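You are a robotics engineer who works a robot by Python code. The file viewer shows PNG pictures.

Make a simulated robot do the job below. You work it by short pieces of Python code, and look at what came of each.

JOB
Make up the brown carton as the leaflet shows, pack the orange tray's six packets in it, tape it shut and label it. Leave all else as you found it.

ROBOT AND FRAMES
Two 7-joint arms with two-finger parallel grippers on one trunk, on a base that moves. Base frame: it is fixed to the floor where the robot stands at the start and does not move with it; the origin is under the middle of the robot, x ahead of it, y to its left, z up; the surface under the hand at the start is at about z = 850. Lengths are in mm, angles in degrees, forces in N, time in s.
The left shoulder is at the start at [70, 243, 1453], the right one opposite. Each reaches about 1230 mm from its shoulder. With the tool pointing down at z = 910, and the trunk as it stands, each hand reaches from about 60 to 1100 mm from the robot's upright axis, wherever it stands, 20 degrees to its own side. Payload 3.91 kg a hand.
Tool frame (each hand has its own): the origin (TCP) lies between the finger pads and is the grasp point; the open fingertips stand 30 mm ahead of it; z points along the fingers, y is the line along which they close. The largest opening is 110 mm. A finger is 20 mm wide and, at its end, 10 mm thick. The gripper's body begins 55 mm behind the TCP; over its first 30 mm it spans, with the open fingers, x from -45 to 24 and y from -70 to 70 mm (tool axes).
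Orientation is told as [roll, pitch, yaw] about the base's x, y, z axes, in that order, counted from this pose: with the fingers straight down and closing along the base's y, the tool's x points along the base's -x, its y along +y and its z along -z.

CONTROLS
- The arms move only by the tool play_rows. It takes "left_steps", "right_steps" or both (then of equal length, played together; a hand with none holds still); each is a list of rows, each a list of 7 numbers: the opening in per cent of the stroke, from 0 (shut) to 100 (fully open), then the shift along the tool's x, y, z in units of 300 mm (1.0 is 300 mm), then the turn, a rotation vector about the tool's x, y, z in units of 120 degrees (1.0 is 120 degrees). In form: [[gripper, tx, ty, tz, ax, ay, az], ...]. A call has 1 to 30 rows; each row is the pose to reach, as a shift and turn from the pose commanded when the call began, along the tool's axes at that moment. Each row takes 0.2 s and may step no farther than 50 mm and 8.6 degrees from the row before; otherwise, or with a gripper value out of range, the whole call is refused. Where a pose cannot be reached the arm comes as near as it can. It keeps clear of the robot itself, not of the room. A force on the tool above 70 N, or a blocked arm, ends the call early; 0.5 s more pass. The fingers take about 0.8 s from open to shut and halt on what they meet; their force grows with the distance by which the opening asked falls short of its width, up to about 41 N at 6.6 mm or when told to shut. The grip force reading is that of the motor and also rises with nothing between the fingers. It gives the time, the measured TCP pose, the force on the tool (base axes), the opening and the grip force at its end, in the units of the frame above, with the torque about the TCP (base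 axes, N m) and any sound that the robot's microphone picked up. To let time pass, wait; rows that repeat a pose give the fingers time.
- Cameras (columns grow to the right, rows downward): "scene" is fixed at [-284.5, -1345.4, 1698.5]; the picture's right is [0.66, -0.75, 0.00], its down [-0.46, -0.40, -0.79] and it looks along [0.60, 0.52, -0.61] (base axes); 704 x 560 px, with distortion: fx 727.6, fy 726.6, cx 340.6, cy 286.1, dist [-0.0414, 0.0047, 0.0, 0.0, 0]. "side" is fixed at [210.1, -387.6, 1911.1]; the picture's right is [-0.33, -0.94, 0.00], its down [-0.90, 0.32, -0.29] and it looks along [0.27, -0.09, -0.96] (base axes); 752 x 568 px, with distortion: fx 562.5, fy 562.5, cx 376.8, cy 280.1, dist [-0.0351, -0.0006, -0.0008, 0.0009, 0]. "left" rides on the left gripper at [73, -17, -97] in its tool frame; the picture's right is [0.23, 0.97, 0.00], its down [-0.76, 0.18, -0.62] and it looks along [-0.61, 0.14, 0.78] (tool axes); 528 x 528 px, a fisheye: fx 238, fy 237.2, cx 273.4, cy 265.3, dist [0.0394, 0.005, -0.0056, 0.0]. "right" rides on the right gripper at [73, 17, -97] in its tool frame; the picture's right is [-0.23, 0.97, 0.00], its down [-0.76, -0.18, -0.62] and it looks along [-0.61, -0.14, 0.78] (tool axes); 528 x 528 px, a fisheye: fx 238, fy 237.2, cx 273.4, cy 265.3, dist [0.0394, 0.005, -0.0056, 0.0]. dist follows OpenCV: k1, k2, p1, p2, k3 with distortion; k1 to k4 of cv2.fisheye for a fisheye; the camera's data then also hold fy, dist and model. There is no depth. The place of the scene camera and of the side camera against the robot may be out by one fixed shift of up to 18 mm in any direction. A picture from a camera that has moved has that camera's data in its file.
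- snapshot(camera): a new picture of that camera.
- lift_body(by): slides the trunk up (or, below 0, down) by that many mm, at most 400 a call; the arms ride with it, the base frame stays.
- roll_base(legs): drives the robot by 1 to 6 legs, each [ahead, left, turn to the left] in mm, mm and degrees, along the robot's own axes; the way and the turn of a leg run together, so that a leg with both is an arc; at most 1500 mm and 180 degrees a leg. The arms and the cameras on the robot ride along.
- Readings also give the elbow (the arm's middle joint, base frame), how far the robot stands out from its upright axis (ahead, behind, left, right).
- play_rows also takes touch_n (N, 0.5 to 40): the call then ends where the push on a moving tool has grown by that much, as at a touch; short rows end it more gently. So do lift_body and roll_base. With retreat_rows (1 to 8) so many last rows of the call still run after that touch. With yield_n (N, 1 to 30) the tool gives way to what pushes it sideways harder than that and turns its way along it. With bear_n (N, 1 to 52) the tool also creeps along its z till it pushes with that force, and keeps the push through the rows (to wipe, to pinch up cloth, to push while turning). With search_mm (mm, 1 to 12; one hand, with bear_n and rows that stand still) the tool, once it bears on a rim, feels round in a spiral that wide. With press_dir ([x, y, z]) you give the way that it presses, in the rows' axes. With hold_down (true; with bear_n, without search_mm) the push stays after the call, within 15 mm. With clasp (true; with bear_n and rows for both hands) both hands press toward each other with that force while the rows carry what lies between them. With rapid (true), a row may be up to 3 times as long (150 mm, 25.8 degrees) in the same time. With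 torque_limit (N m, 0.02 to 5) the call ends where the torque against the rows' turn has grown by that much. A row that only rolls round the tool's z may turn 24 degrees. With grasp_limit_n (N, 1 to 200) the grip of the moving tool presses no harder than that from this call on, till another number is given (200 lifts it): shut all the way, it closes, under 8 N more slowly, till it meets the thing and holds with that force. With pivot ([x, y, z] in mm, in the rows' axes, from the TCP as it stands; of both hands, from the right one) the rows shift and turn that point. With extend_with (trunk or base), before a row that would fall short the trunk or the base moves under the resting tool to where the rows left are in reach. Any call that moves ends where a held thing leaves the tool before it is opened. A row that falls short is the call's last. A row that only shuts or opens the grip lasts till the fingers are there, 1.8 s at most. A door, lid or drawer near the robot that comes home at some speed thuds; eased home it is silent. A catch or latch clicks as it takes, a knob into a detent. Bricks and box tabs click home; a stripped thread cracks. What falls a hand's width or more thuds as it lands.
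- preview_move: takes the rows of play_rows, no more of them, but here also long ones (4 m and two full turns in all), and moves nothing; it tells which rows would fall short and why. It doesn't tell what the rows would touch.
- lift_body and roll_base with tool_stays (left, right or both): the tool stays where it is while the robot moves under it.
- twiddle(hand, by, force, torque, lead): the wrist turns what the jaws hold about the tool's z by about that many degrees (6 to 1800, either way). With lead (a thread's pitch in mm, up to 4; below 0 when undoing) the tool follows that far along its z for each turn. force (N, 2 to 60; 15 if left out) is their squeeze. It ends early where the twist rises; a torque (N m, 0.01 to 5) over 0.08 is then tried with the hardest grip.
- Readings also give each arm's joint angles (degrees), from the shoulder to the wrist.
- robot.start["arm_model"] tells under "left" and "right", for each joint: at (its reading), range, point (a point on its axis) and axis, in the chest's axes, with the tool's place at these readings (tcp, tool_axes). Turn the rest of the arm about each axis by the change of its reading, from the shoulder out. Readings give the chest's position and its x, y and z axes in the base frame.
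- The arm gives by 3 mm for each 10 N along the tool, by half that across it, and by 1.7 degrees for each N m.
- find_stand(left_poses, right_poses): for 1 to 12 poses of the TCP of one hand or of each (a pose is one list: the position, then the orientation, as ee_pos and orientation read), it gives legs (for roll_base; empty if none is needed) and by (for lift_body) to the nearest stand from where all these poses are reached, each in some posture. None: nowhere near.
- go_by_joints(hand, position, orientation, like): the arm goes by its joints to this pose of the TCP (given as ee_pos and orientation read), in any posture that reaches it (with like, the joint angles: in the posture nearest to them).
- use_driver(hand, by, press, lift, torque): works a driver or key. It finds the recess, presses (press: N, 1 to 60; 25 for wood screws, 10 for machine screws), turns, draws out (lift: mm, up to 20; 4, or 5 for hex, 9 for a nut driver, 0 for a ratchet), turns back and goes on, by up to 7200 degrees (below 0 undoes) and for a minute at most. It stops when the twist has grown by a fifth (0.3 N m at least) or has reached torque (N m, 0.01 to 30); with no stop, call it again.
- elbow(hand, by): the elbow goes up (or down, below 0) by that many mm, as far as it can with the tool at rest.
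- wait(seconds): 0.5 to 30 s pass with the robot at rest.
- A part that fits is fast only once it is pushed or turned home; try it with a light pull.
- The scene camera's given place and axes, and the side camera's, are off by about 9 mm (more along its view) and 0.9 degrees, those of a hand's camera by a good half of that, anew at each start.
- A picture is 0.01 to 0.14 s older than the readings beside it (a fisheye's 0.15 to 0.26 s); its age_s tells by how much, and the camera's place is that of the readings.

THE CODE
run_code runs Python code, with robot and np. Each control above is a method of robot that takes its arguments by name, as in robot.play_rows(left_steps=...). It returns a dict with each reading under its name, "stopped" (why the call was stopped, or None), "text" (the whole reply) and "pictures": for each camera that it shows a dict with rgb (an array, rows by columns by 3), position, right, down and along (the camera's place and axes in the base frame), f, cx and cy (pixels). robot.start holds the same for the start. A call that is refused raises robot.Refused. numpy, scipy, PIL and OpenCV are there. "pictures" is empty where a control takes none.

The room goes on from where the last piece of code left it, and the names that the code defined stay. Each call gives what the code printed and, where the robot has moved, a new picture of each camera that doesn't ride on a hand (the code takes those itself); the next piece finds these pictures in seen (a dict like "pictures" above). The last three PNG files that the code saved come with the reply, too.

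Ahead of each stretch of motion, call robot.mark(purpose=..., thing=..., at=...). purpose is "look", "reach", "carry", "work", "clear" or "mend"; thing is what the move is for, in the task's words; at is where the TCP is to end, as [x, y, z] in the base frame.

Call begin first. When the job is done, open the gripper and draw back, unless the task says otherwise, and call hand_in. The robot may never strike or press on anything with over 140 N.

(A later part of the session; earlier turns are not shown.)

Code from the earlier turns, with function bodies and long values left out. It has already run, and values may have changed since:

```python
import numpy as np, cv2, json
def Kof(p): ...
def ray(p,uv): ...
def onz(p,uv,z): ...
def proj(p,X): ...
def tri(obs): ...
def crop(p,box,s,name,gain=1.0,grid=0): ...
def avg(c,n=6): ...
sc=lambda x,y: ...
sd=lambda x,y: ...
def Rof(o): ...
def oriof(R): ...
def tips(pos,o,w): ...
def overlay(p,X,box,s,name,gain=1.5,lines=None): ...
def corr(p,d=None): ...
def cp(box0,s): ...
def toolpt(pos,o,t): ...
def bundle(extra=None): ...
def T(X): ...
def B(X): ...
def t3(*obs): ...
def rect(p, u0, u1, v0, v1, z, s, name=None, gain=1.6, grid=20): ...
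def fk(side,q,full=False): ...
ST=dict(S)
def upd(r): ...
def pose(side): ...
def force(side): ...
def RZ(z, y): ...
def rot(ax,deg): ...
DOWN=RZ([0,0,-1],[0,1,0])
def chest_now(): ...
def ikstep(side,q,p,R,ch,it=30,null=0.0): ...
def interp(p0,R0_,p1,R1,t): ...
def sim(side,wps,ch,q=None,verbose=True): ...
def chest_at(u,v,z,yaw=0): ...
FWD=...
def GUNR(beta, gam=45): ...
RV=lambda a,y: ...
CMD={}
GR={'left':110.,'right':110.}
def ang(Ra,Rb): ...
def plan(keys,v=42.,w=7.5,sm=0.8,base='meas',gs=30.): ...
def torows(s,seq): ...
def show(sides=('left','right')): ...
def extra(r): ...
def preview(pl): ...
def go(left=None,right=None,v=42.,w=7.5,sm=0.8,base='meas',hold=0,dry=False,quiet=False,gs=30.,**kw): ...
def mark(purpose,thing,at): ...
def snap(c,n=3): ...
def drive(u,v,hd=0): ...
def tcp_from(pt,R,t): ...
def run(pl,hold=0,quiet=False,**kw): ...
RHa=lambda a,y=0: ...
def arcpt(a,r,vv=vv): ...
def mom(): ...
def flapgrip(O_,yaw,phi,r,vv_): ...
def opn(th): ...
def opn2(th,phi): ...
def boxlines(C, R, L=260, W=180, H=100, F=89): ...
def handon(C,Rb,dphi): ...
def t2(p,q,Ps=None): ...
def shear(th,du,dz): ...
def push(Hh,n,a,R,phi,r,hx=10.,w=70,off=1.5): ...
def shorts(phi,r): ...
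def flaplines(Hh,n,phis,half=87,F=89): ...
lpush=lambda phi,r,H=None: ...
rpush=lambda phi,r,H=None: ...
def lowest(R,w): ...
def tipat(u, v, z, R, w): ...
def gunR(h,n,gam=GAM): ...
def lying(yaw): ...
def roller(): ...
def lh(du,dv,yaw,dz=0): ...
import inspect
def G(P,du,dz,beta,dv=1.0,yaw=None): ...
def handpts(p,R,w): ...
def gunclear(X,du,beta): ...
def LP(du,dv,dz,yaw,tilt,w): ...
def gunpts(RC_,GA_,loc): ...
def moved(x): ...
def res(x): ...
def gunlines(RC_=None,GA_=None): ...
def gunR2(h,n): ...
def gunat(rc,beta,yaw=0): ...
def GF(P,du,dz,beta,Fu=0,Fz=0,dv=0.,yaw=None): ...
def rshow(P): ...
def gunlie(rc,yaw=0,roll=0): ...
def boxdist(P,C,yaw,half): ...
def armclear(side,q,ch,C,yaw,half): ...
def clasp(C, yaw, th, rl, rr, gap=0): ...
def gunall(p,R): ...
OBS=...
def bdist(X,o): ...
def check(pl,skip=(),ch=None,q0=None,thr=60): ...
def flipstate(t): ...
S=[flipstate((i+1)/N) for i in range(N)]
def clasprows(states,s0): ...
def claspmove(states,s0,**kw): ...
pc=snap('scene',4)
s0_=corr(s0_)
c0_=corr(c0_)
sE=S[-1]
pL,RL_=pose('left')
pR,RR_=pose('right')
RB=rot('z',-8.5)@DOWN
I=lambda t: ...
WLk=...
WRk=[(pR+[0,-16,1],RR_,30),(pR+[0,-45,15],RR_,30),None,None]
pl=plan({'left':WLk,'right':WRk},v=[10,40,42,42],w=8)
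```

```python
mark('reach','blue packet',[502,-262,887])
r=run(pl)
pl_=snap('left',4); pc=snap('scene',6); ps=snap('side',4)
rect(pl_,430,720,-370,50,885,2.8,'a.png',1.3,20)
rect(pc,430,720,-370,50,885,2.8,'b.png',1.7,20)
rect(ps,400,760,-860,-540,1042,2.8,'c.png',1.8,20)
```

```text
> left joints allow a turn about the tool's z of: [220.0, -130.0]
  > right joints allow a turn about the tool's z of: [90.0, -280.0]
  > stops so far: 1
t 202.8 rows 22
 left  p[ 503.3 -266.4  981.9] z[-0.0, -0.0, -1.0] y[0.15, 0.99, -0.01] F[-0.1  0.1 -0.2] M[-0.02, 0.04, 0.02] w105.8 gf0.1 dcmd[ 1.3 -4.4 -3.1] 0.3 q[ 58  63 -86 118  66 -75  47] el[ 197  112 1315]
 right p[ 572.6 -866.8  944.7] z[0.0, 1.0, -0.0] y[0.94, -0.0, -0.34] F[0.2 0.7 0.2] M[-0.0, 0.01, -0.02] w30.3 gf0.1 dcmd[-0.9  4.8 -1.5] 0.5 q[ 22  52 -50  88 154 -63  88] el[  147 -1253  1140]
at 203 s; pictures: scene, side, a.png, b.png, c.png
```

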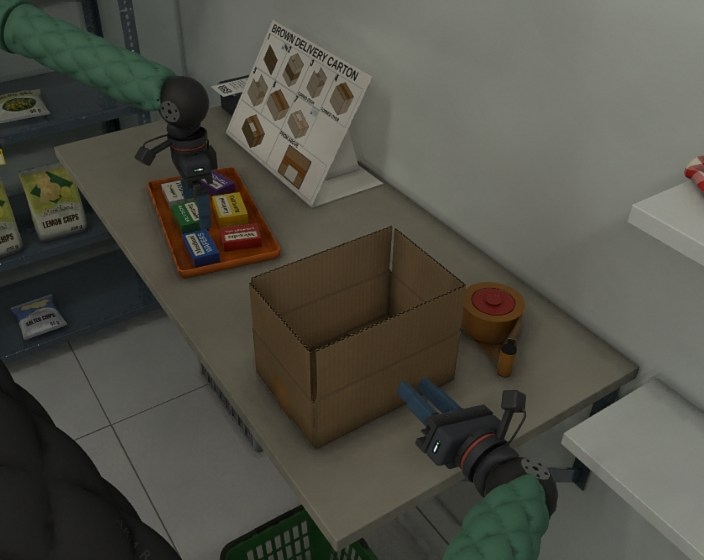

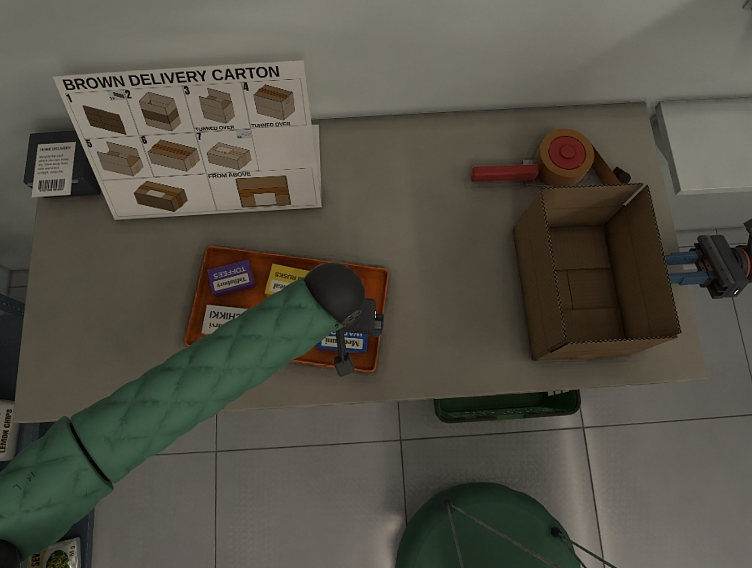

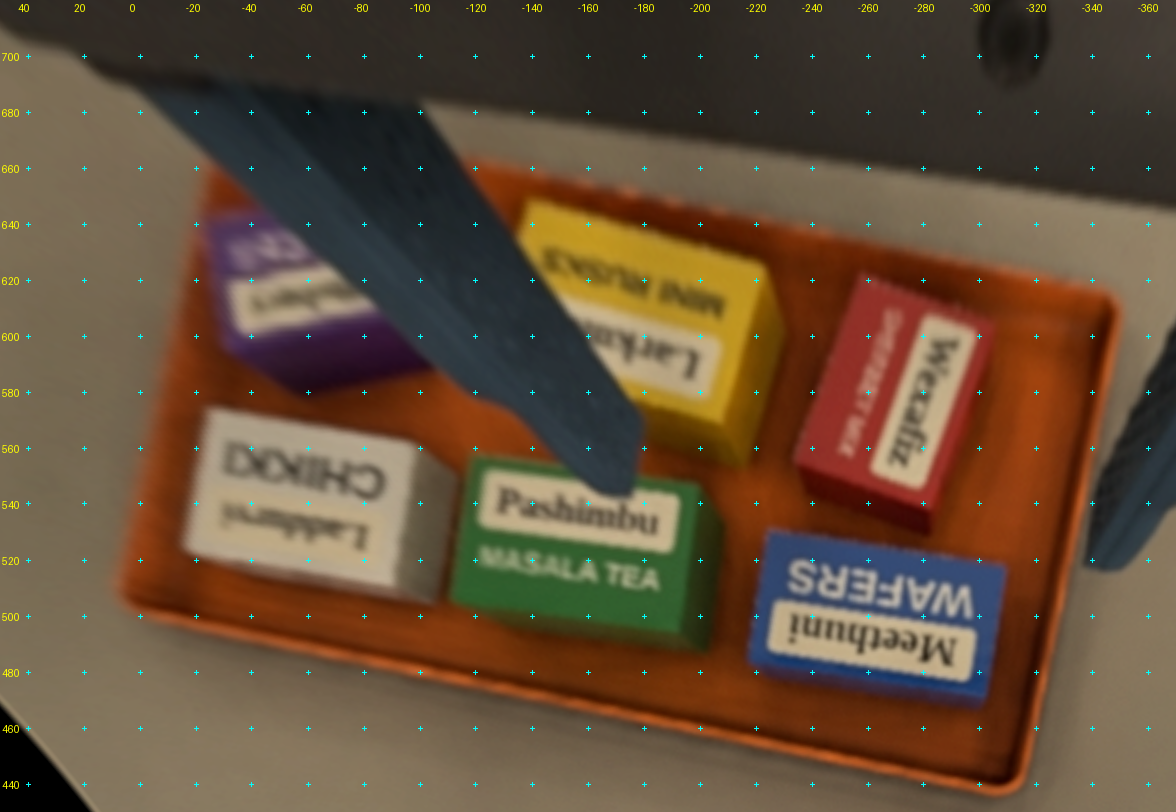

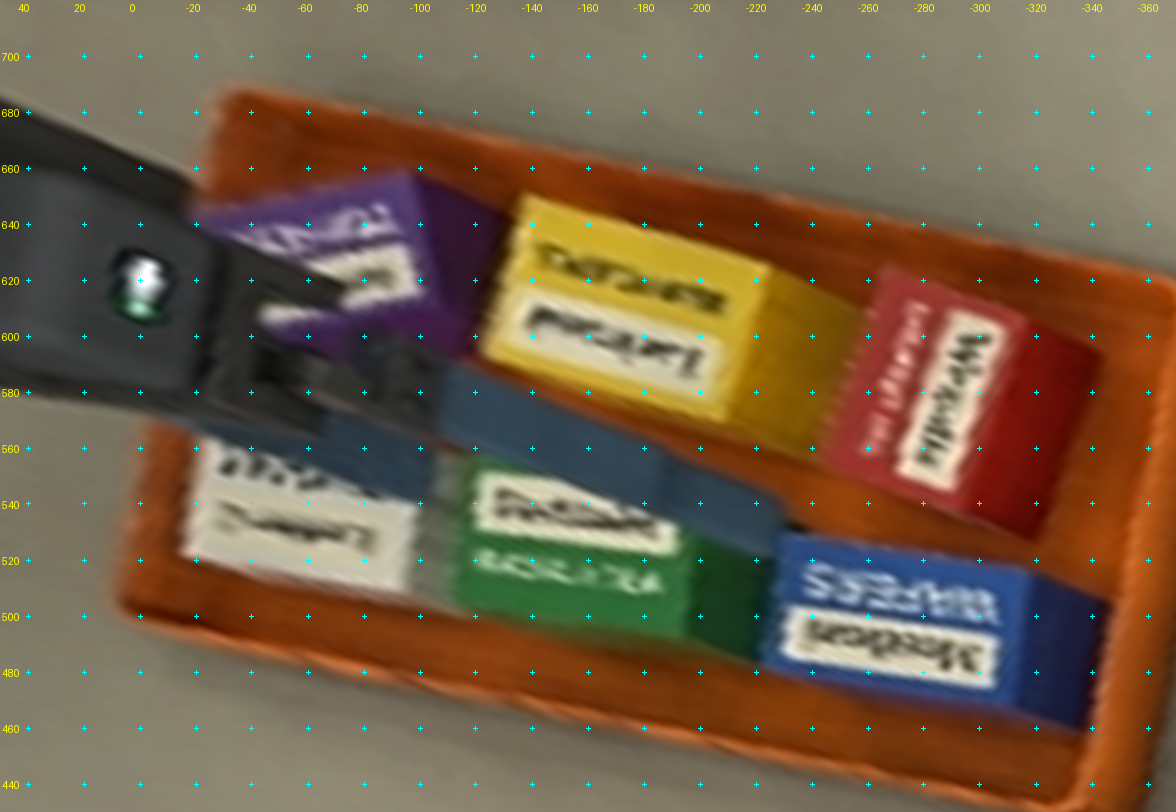

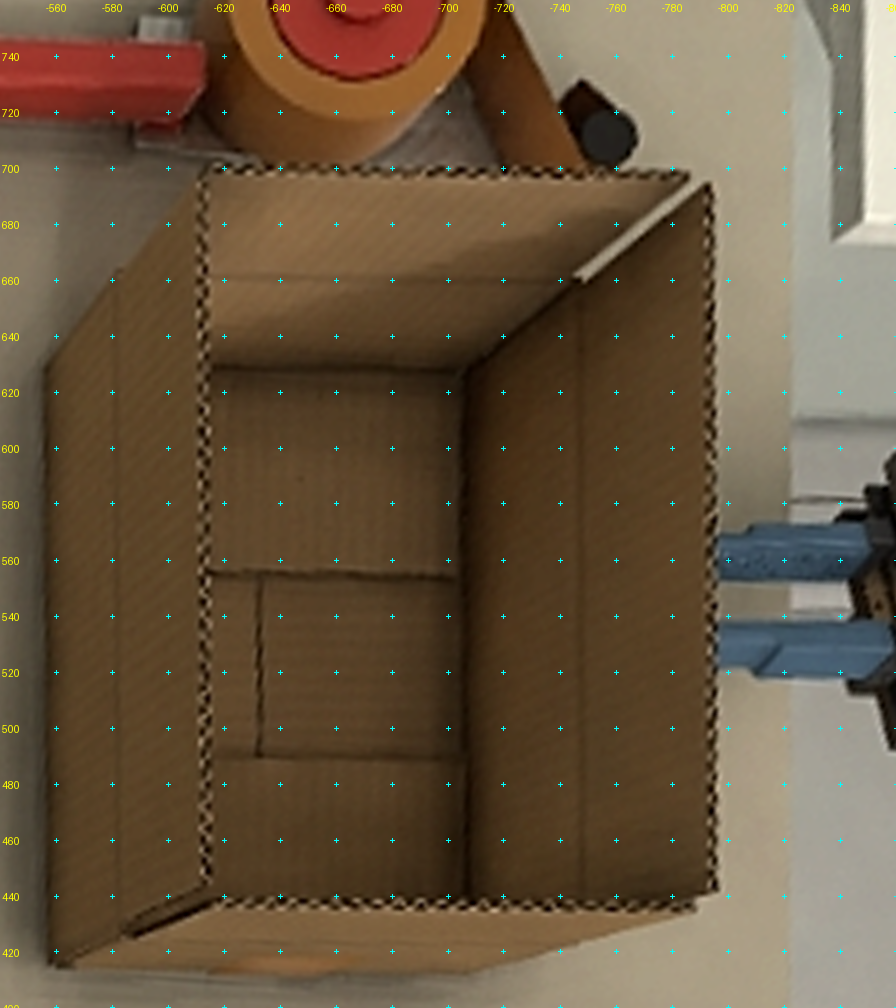

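```python
def px2(p,xy):
    xy=np.array(xy,float); X=np.stack([720-xy[:,1]/2.8,50-xy[:,0]/2.8,np.full(len(xy),885.)],1); return X,T(p['position'])
def atz(p,xy,z):
    X,c=px2(p,xy); return c+(X-c)*((z-c[2])/(885-c[2]))
SD={'yellow':[(519,195),(760,262),(718,422),(476,352)],'red':[(850,261),(993,305),(927,500),(786,453)],'green':[(459,454),(696,481),(680,635),(443,607)],
    'blue':[(760,523),(1008,561),(987,700),(740,664)],'white':[(171,398),(390,433),(368,585),(150,548)],'purple':[(171,209),(388,165),(414,300),(197,343)]}
HD={'red':[(860,273),(996,315),(929,505),(795,460)],'green':[(469,456),(699,483),(683,633),(451,605)],'blue':[(766,528),(1007,565),(985,700),(748,664)],'white':[(205,408),(418,441),(394,587),(183,550)]}
TOP={'yellow':883.4,'red':876,'green':883,'blue':879.3,'white':876.3,'purple':879.3}
def rectfit(X):
    a=(X[1]-X[0]+X[2]-X[3])/2; b=(X[0]-X[3]+X[1]-X[2])/2
    if np.linalg.norm(a)<np.linalg.norm(b): a,b=b,a
    yaw=np.degrees(np.arctan2(a[1],a[0]))+90; yaw=(yaw+90)%180-90
    return X.mean(0),yaw,np.linalg.norm(a),np.linalg.norm(b)
PK={}
for k in SD:
    PK[k]=rectfit(atz(s0_,SD[k],TOP[k])); print(k,'side',PK[k][0],np.round(PK[k][1:],1))
    if k in HD: f=rectfit(atz(pl_,HD[k],TOP[k])); print('   hand',f[0],np.round(f[1:],1))
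print(atz(s0_,[(1058,640),(1045,640)],868),atz(pl_,[(1040,640),(1027,640)],868))
crop(pl_,(120,100,420,330),3.6,'a.png',1.3,20)
```

```text
yellow side [ 610.6 -170.6  883.4] [-15.8  89.8  58.7]
red side [ 586.9 -267.1  876. ] [71.4 73.5 53.7]
   hand [ 588.3 -269.1  876. ] [70.7 74.6 53. ]
green side [ 526.1 -153.1  883. ] [-6.6 85.4 55.2]
   hand [ 526.6 -154.3  883. ] [-6.8 83.9 54.3]
blue side [ 502.5 -261.7  879.3] [-8.5 89.9 50.8]
   hand [ 502.7 -262.5  879.3] [-8.7 88.8 50.3]
white side [546.7 -44.  876.3] [-9.4 79.8 54.9]
   hand [547.7 -47.3 876.3] [-9.4 80.1 54.4]
purple side [631.  -53.  879.3] [11.3 79.5 49.2]
[[ 494.6 -328.   868. ]
 [ 494.6 -323.3  868. ]] [[ 496.9 -324.9  868. ]
 [ 496.9 -319.9  868. ]]
at 203 s; pictures: a.png
```

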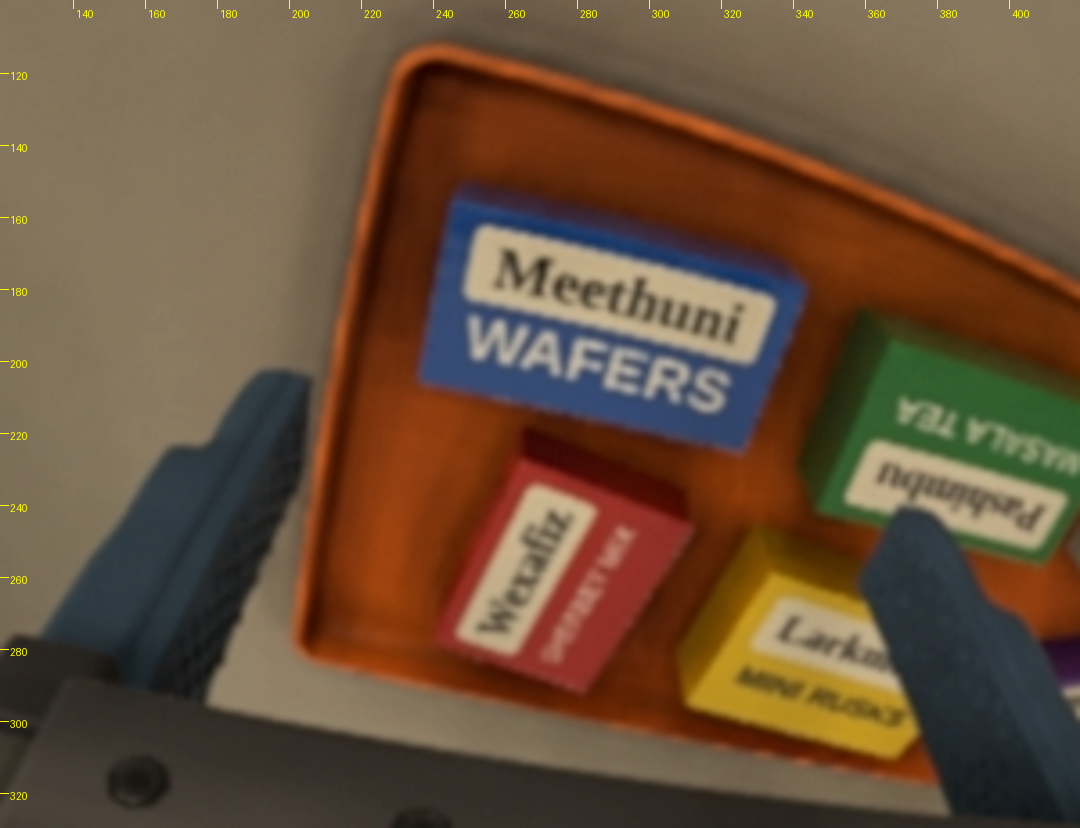

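```python
PK['blue']=(np.array([502.6,-262.,879.3]),-8.6,89.5,50.6); PK['green']=(np.array([526.3,-153.5,883]),-6.7,85,55); PK['red']=(np.array([587.3,-267.8,876]),-18.8,53.5,74); PK['white']=(np.array([547,-44.7,876.3]),-9.4,80,55)
def gpose(u,v,ztip,yaw,tilt,w):
    R=rot('z',yaw)@FWD(tilt); t=R[:,2]*22      # grip point 22 mm ahead of the TCP
    return (np.array([u-t[0],v-t[1],ztip-lowest(R,w)]),R,w)
def grasp(k,tilt,w):
    c,yaw,L,W=PK[k]
    mark('reach',k+' packet',gpose(c[0],c[1],857,yaw,tilt,w)[0])
    r=go(left=[gpose(c[0],c[1],c[2]+6,yaw,tilt,w),gpose(c[0],c[1],857,yaw,tilt,w)],v=[32,13],sm=0.45,quiet=True); show(('left',))
    if r['stopped'] or np.abs(force('left')).max()>3: print('CONTACT'); return False
    r=run({'left':[(CMD['left'][0],CMD['left'][1],0.)]},quiet=True,grasp_limit_n=12); extra(r); show(('left',))
    return abs(ST['left_grip_width']-L)<4
print(grasp('blue',0,98.5))
pl_=snap('left'); crop(pl_,(100,60,440,340),3,'a.png',1.3)
```

```text
left  p[ 501.3 -262.8  887.3] z[-0.0, 0.0, -1.0] y[0.15, 0.99, 0.0] F[0.5 0.4 0.4] M[-0.04, 0.02, 0.0] w98.4 gf0.2 dcmd[-1.3 -0.8  0.3] 0.2 q[ 53  60 -88 111  60 -69  46] el[ 202   93 1279]
  > left_mean force: [0.27, -0.14, 0.21]
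  > right_mean force: [0.06, 0.04, -0.19]
  > left joints allow a turn about the tool's z of: [230.0, -130.0]
  > stops so far: 1
 left  p[ 503.2 -263.4  888.6] z[-0.0, 0.0, -1.0] y[0.15, 0.99, 0.0] F[-0.2  0.9  1.1] M[-0.03, -0.06, 0.02] w88.7 gf8.8 dcmd[ 0.6 -1.4  1.6] 0.2 q[ 53  60 -88 111  60 -69  46] el[ 202   93 1279]
True
at 205 s; pictures: scene, side, a.png
```

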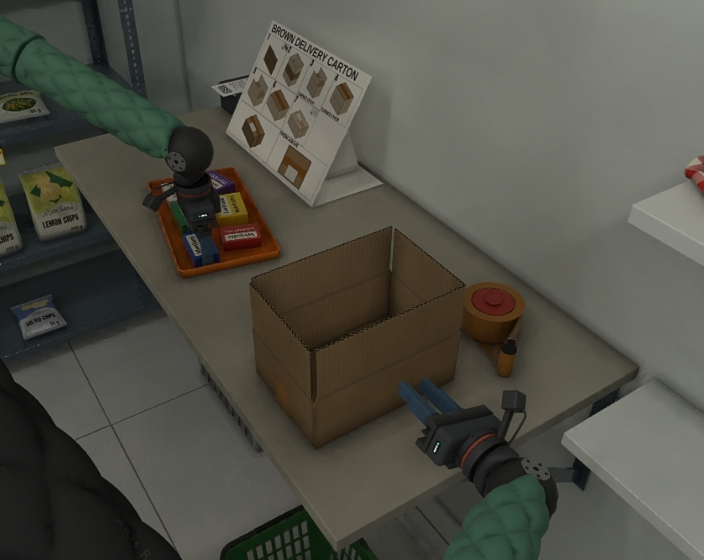

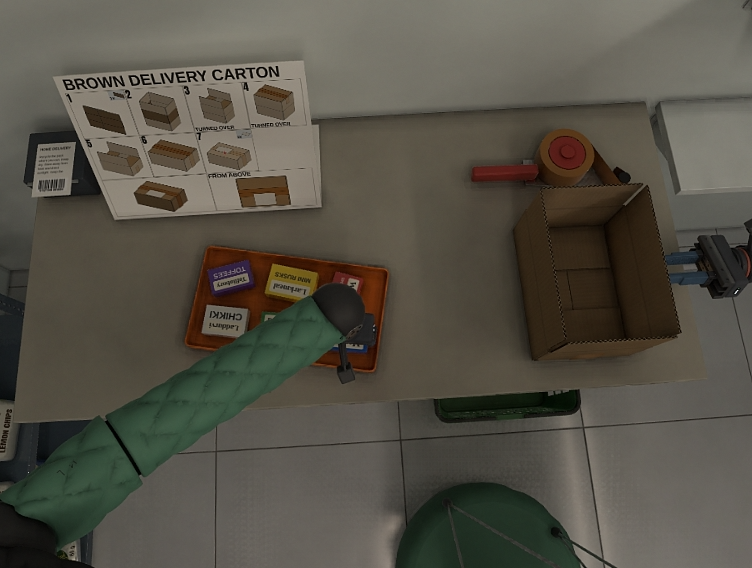

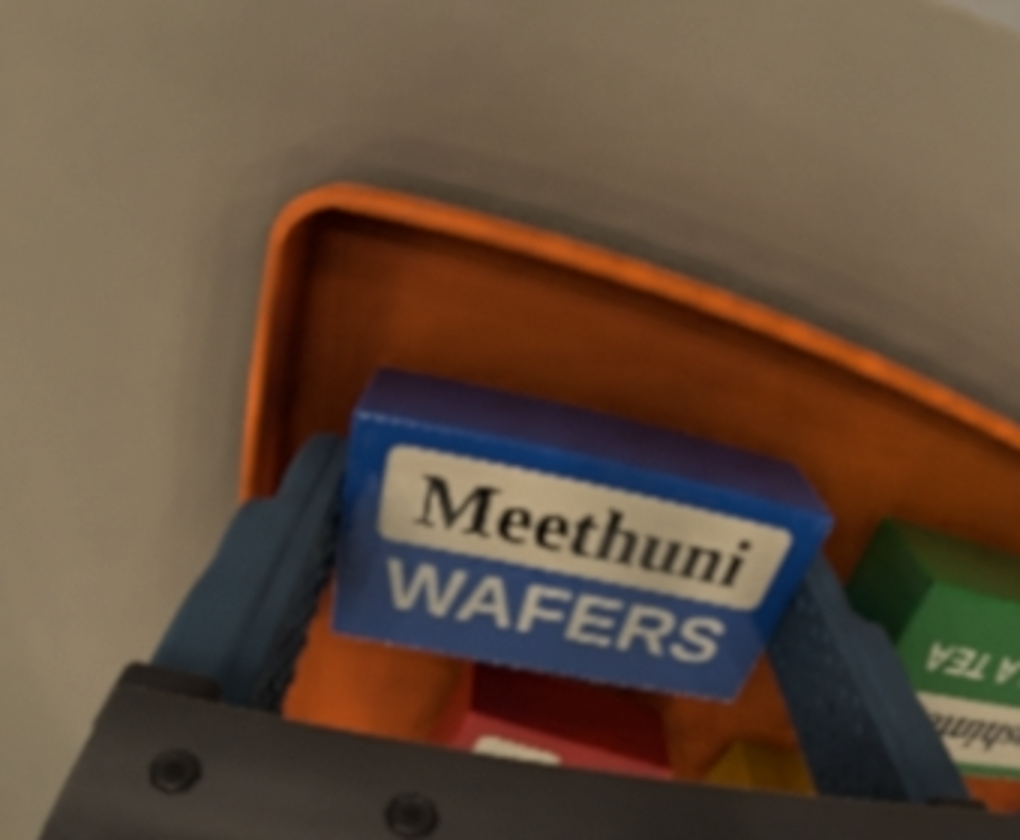

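```python
BU,BV=568.,-703.5
del OBS['box']
OBS.update({'wL':(np.array([BU,BV+90.5,946.]),0,np.array([131,2,96.])),'wR':(np.array([BU,BV-90.5,946.]),0,np.array([131,2,96.])),'wN':(np.array([BU-131,BV,946.]),0,np.array([2,92,96.])),'wF':(np.array([BU+131,BV,946.]),0,np.array([2,92,96.]))})
def densehand(p,R,w):
    zs=np.arange(-55,-131,-15); pts=[(x,y,z) for x in(-24,24) for y in(-70,0,70) for z in zs]+[(-45,y,z) for y in(-25,25) for z in zs]+[(x,y,z) for x in(60,92) for y in(-35,2) for z in(-82,-97,-112)]+[(x,-17,z) for x,z in((80,-125),(70,-140),(60,-155))]
    pts+=[(x,s*(w/2+t),z) for x in(-10,10) for s in(-1,1) for z,t in((30,10),(15,10),(0,15),(-18,15),(-36,15),(-55,15))]+[(48*np.cos(t),48*np.sin(t),z) for t in np.linspace(0,2*np.pi,12) for z in(-130,-150,-170,-190,-215,-240)]
    return p+np.array(pts)@R.T
handpts0=handpts; handpts=densehand
def carryplan(u,zfloor,tilt,L):
    p,R=pose('left'); ztip=zfloor+(p[2]+lowest(R,L)-854.8)
    E=gpose(u,BV,ztip,0,tilt,L); I=lambda t: interp(p,R,p,E[1],t)[1]
    W=[(p+[0,0,45],R,0),(np.array([(p[0]+E[0][0])/2,min(p[1]-90,-330) if p[1]>-250 else p[1]-110,1045.]),I(0.5),0),(np.array([E[0][0]-(E[0][0]-p[0])*0.15,-540,1098.]),I(0.95),0),(np.array([E[0][0],BV+22,1102.]),E[1],0),(np.array([E[0][0],BV,1055.]),E[1],0),(E[0]+[0,0,22],E[1],0),(E[0]+[0,0,0.8],E[1],0)]
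    pl=plan({'left':W},v=[30,46,46,46,40,40,11],sm=0.7)
    return pl,E
pl,E=carryplan(570,853,0,89)
check({'left':[(a,b,89) for a,b,c in pl['left']]},skip=('tray','table'),thr=45)
```

```text
left rows 21 ikerr 0 q [ 59  16 -93  89  60 -80  76] elbow [ 423. -237. 1186.] {'wL/arm': (-2, 20), 'wL/hand': (18, 20), 'wR/arm': (41, 20), 'wR/hand': (18, 16), 'wN/hand': (39, 16)}
at 205 s; pictures: none, as the robot has not moved
```

```python
src=inspect.getsource(check).replace('ra=72-18*t','ra=58-14*t').replace('12,0.03','12,nul').replace('thr=60','thr=60,nul=0.0').replace('return qs','return best')
exec(src)
def carry(k,u,zfloor,tilt,split=True):
    L=PK[k][2]; pl,E=carryplan(u,zfloor,tilt,L); rows=pl['left']
    mark('carry',k+' packet into the carton',E[0])
    i=max(j for j,q in enumerate(rows) if q[0][2]>1040)+1 if split else 0
    if split:
        r=run({'left':rows[:i]},quiet=True); show(('left',))
        if r['stopped']: return False
        b=check({'left':[(a,b,L) for a,b,c in rows[i:]]},skip=('tray','table'),thr=45)
        if min(d for d,_ in b.values())<7 or abs(ST['left_grip_width']-L)>4: return rows[i:]
    r=run({'left':rows[i:]},quiet=True); extra(r); show(('left',))
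    return not r['stopped']
res_=carry('blue',570,853,0); print(res_ is True)
pl_=snap('left'); crop(pl_,(0,0,528,528),1.8,'a.png',1.6)
```

```text
left  p[ 566.7 -696.5 1063. ] z[0.0, -0.0, -1.0] y[0.01, 1.0, -0.0] F[-0.8  0.9 -1. ] M[0.03, 0.02, -0.02] w88.6 gf8.1 dcmd[-3.2 -1.  -2.9] 0.6 q[ 66  20 -84 104  67 -92  81] el[ 450 -205 1251]
left rows 7 ikerr 0 q [ 58  16 -91  90  59 -81  76] elbow [ 417. -237. 1174.] {'wL/arm': (6, 6), 'wL/hand': (18, 6), 'wR/hand': (18, 2), 'wN/hand': (39, 2)}
False
at 209 s; pictures: scene, side, a.png
```

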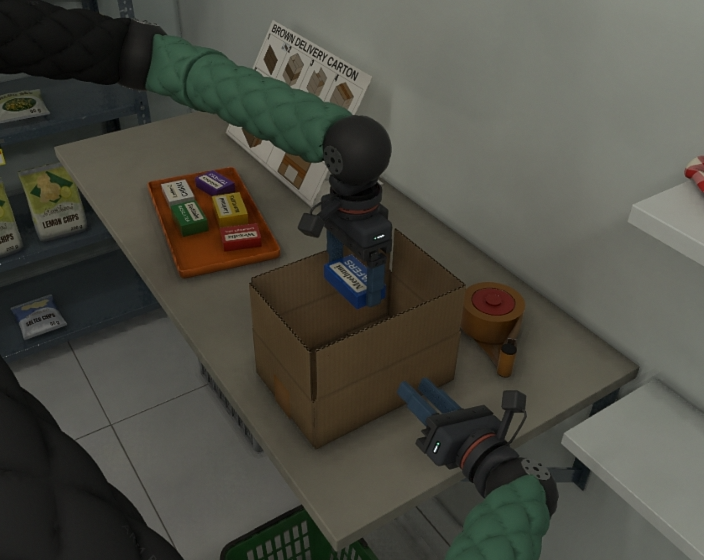

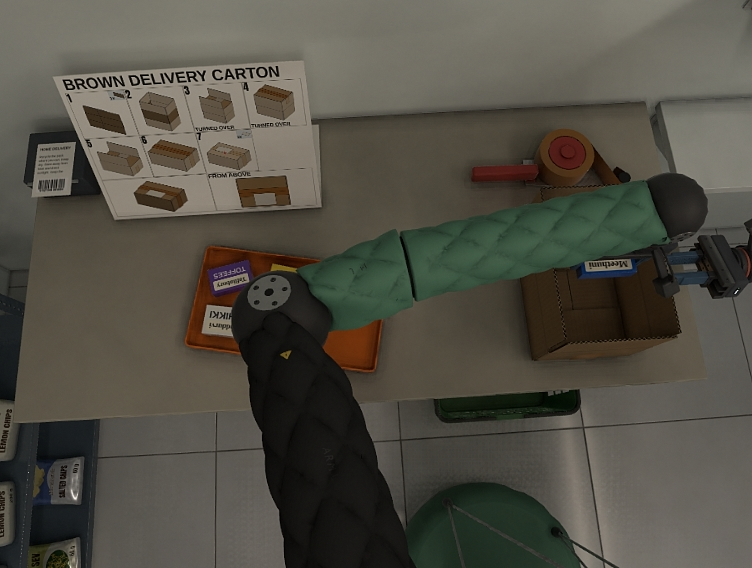

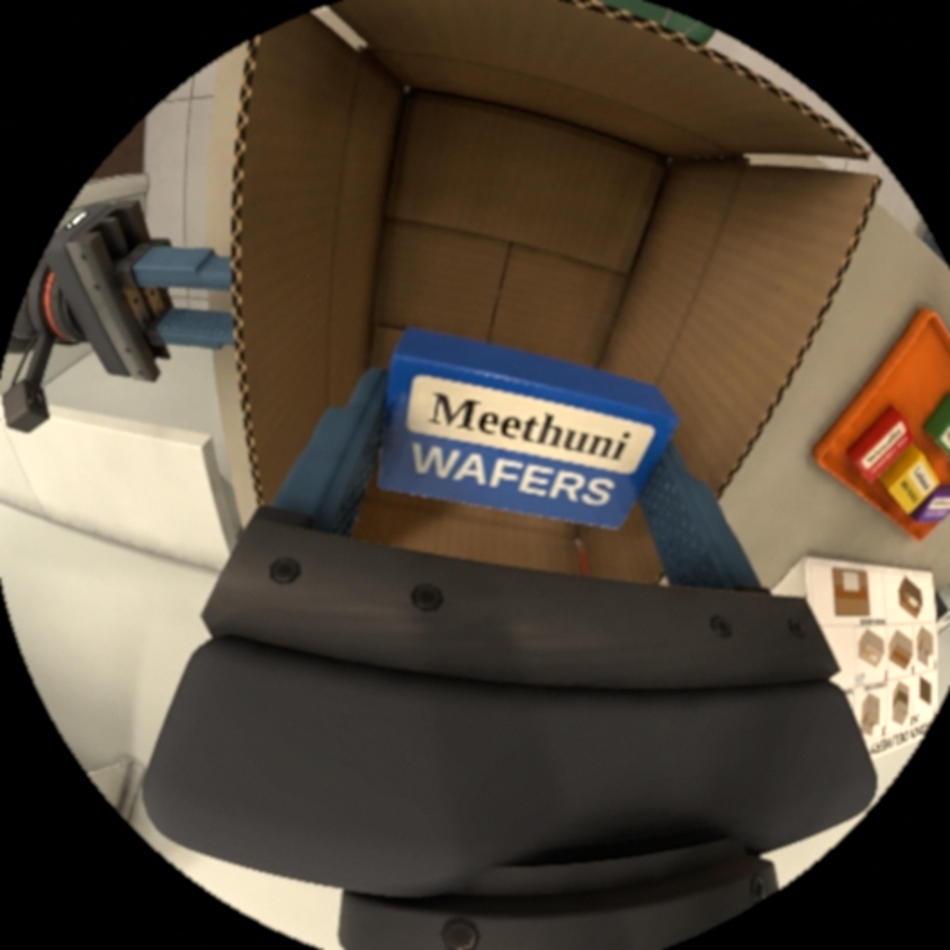

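```python
r=upd(robot.elbow(hand='left',by=80)); extra(r); show(('left',))
E=gpose(570,BV,853+(888.3-30-854.8),0,0,89)
pl=plan({'left':[(np.array([570,BV,1030.]),E[1],0),(E[0]+[0,0,22],E[1],0),(E[0]+[0,0,0.8],E[1],0)]},v=[36,40,11],sm=0.6)
b=check({'left':[(a,b,89) for a,b,c in pl['left']]},skip=('tray','table'),thr=45)
if min(d for d,_ in b.values())>10:
    r=run(pl,hold=0)
    pl_=snap('left'); crop(pl_,(0,0,528,528),1.8,'a.png',1.8)
```

```text
> stops so far: 1
 left  p[ 567.2 -696.8 1062.9] z[-0.0, -0.0, -1.0] y[0.0, 1.0, -0.0] F[-0.3 -0.4 -0.1] M[0.06, 0.03, -0.01] w88.6 gf8.9 dcmd[-2.7 -1.2 -3. ] 0.2 q[ 77  19 -96 104  75 -82  85] el[ 473 -205 1334]
left rows 8 ikerr 0 q [  67   15 -103   90   66  -73   80] elbow [ 454. -245. 1241.] {'wL/arm': (17, 7), 'wL/hand': (18, 3), 'wR/hand': (18, 7), 'wN/hand': (39, 3)}
  > left joints allow a turn about the tool's z of: [260.0, -130.0]
  > stops so far: 1
t 212.2 rows 8
 left  p[ 568.4 -699.3  888.3] z[0.0, -0.0, -1.0] y[0.0, 1.0, -0.0] F[-0.3 -0.2  0.2] M[0.0, 0.0, 0.02] w88.6 gf8.5 dcmd[-1.6  4.2  1. ] 0.2 q[  67   16 -103   93   66  -72   81] el[ 452 -231 1249]
at 212 s; pictures: scene, side, a.png
```

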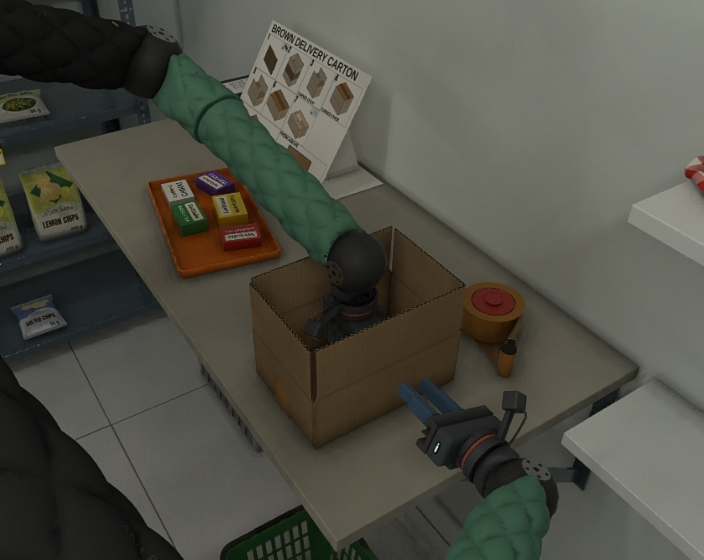

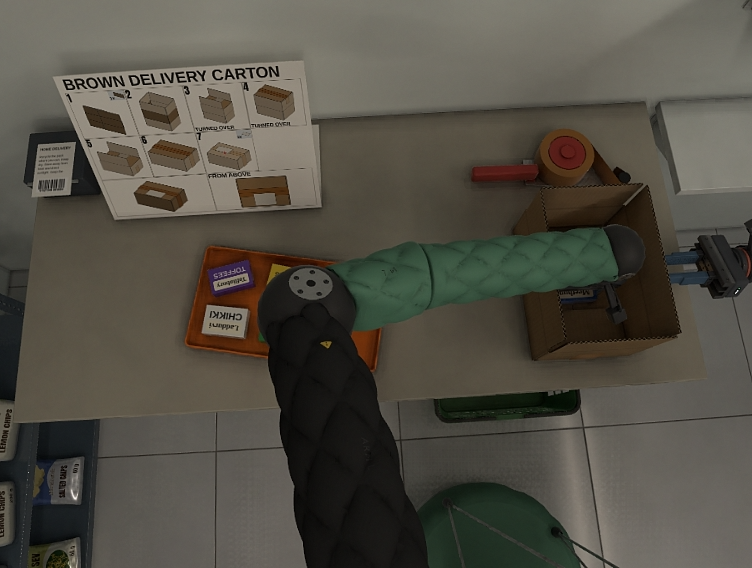

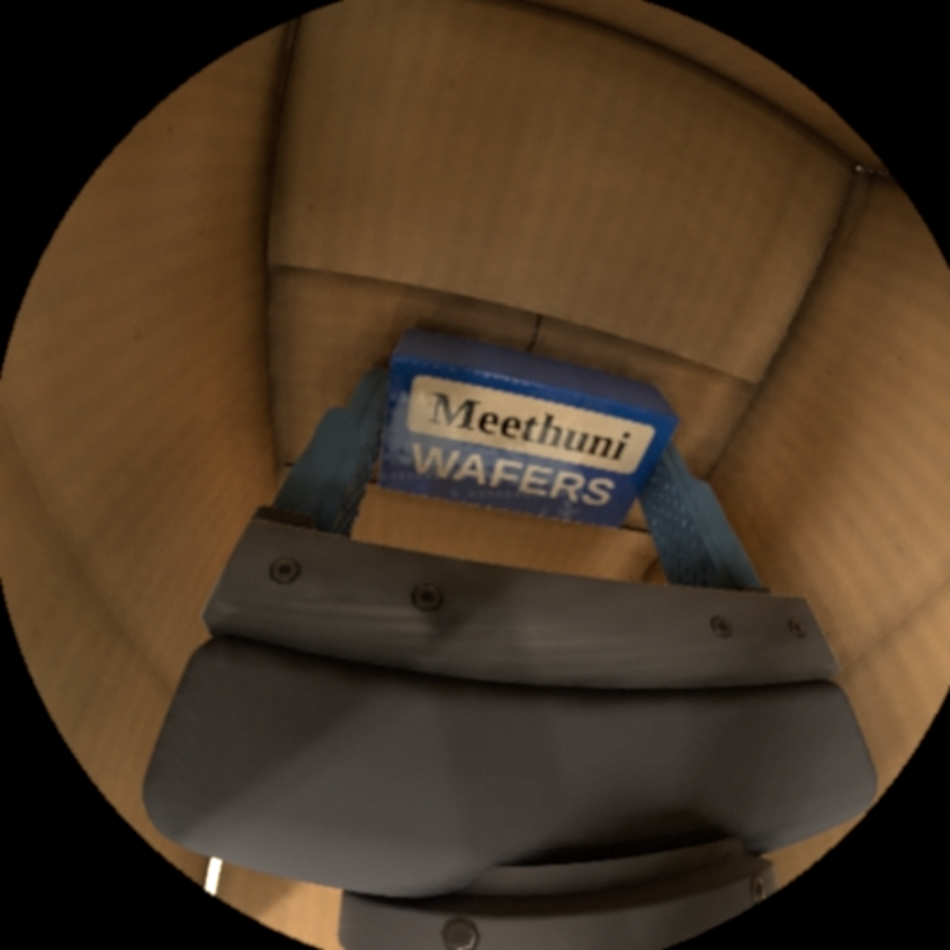

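```python
def fetch(k,tilt,w,wopen,drop=0.):
    p,R=CMD['left'][:2]; pm=pose('left')[0]; c,yaw,L,W=PK[k]
    CMD['left']=(pm,R); p=pm
    H=gpose(c[0],c[1],c[2]+28,yaw,tilt,w); I=lambda t: interp(p,R,p,H[1],t)[1]
    GR['left']=float(ST['left_grip_width'])+2
    Wk=[(p-[0,0,drop],R,wopen),(p+[0,0,32],R,wopen),(np.array([p[0],BV,1055.]),R,wopen),(np.array([p[0],BV+22,1100.]),R,wopen),(np.array([p[0]+(H[0][0]-p[0])*0.15,-545,1096.]),I(0.1),w),
        (np.array([H[0][0]-(H[0][0]-p[0])*0.15,H[0][1]-75,1010.]),I(0.85),w),H]
    pl=plan({'left':Wk},v=[10,22,44,42,46,46,40],sm=0.7,gs=5,base='cmd')
    b=check(pl,skip=('table',),thr=25)
    if min(d for d,_ in b.values())<6: print('TOO CLOSE'); return False
    mark('reach',k+' packet',H[0])
    r=run(pl,quiet=True); extra(r); show(('left',)); return not r['stopped']
def look(k,name):
    c,yaw,L,W=PK[k]; p=snap('left',2); Q=rot('z',yaw)
    X=np.array([c+Q@np.array([a*W/2,b*L/2,0]) for a,b in((1,1),(1,-1),(-1,-1),(-1,1))]); overlay(p,B(X),(110,90,420,330),3.2,name,1.3,[(0,1),(1,2),(2,3),(3,0)])
if fetch('green',-22,99,101,1.0): look('green','a.png')
ps=snap('side'); rect(ps,400,760,-860,-540,878,2.4,'b.png',2.2,20)
```

```text
left rows 23 ikerr 0 q [  71   60 -103   97   88  -82   30] elbow [ 246.   95. 1353.] {'wL/arm': (16, 1), 'wL/hand': (14, 0), 'wR/hand': (20, 5)}
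  > left joints allow a turn about the tool's z of: [200.0, -140.0]
  > stops so far: 1
 left  p[ 536.7 -157.2  942.9] z[-0.37, 0.04, -0.93] y[0.12, 0.99, 0.0] F[-0.4  0.5  0.6] M[0.02, 0.01, 0.04] w99.5 gf0.0 dcmd[ 2.2 -2.7  0.3] 0.1 q[  71   61 -102   99   87  -82   31] el[ 237  101 1358]
at 217 s; pictures: scene, side, a.png, b.png
```

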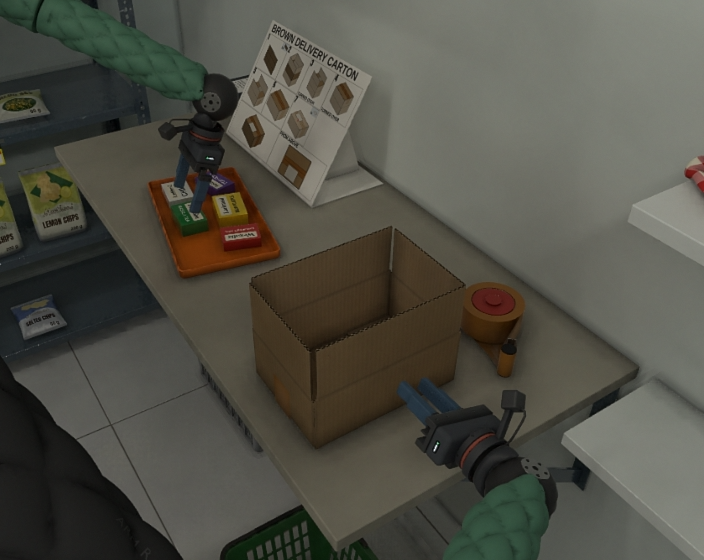

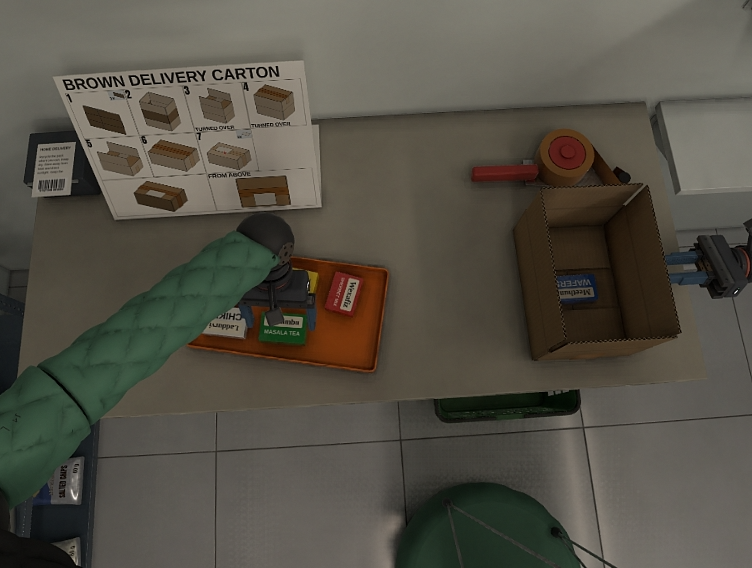

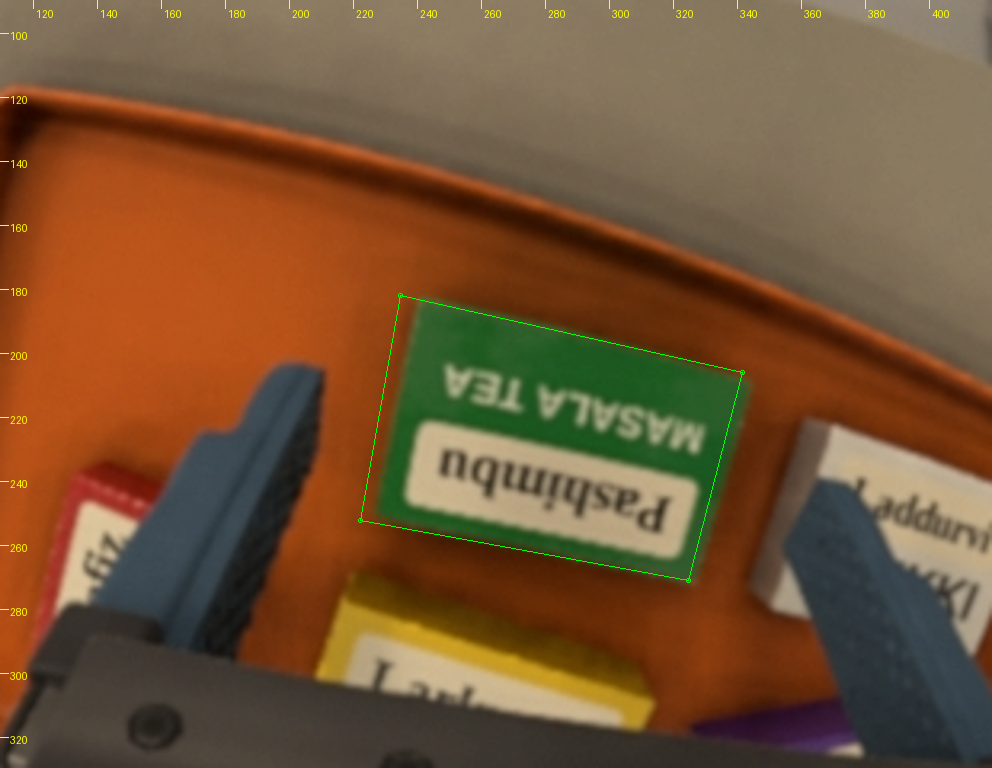

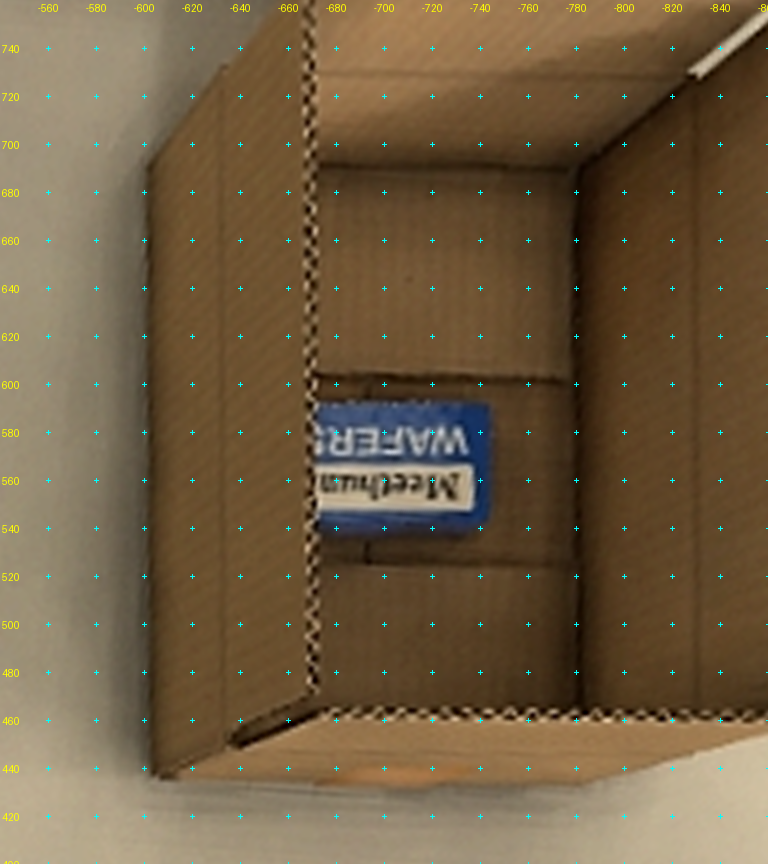

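```python
PK['green']=(np.array([526.5,-152.,883]),-6.7,84.5,55)
ok=grasp('green',-22,97); print(ok)
pl,E=carryplan(503,856.3,-22,84.5)
b=check({'left':[(a,b,85) for a,b,c in pl['left']]},skip=('tray','table'),thr=45)
```

```text
left  p[ 534.3 -150.6  891.3] z[-0.38, 0.04, -0.93] y[0.12, 0.99, -0.0] F[ 0.1 -0.6 -1. ] M[0.02, 0.03, 0.0] w97.8 gf0.0 dcmd[-0.4  2.4  2.7] 0.3 q[  68   58 -102   94   86  -79   29] el[ 248   88 1331]
  > left_mean force: [0.09, 0.12, 0.21]
  > right_mean force: [0.05, -0.01, -0.21]
  > left joints allow a turn about the tool's z of: [200.0, -140.0]
  > stops so far: 1
 left  p[ 534.5 -150.5  891.1] z[-0.37, 0.05, -0.93] y[0.12, 0.99, 0.0] F[1.  0.3 0.5] M[0.05, -0.08, -0.01] w84.5 gf7.6 dcmd[-0.2  2.4  2.5] 0.4 q[  68   58 -102   94   86  -79   29] el[ 245   89 1332]
True
left rows 23 ikerr 0 q [  66   14 -101   87   88  -79   72] elbow [ 450. -248. 1229.] {'wL/arm': (9, 22), 'wL/hand': (18, 22), 'wR/hand': (18, 17), 'wN/hand': (17, 19)}
at 220 s; pictures: scene, side
```

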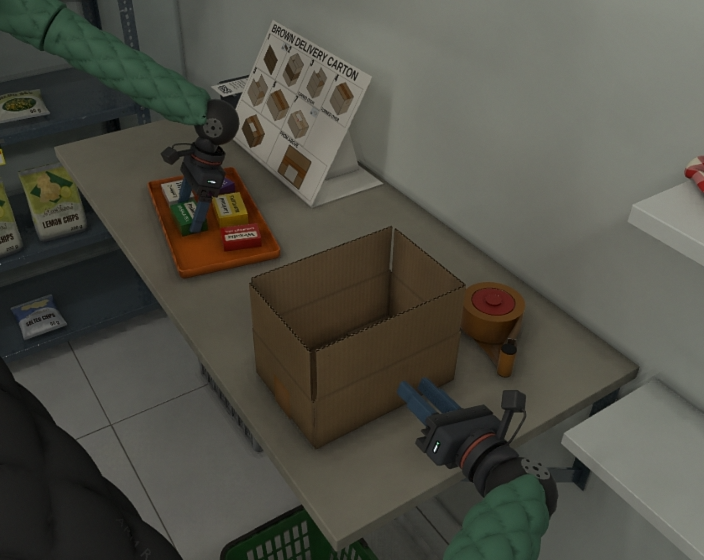

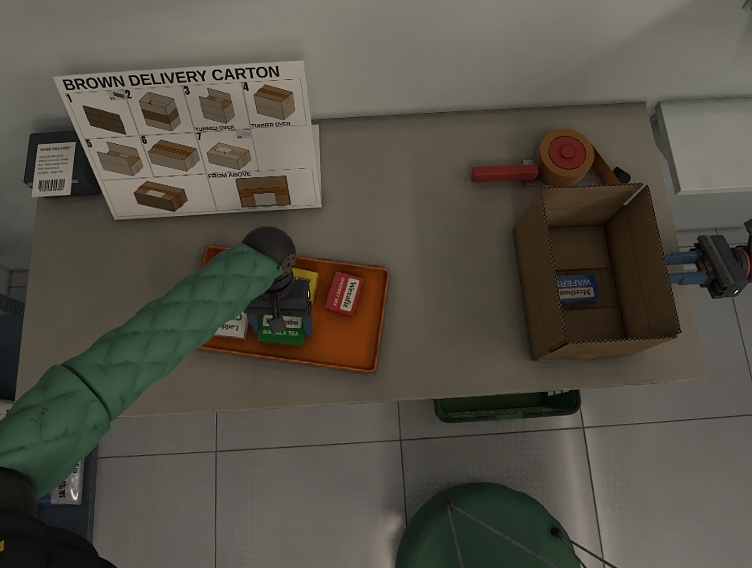

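```python
ok=carry('green',503,856.3,-22,split=False); print(ok)
pl_=snap('left'); crop(pl_,(0,0,528,528),1.8,'a.png',1.8)
```

```text
> left joints allow a turn about the tool's z of: [240.0, -100.0]
  > stops so far: 1
 left  p[ 509.1 -703.7  895.5] z[-0.37, -0.0, -0.93] y[0.0, 1.0, -0.01] F[ 0.7 -0.  -0.9] M[0.02, 0.01, 0.02] w84.5 gf7.7 dcmd[-2.2 -0.2  2.3] 0.5 q[  66   16 -102   90   88  -78   74] el[ 452 -242 1239]
True
at 226 s; pictures: scene, side, a.png
```

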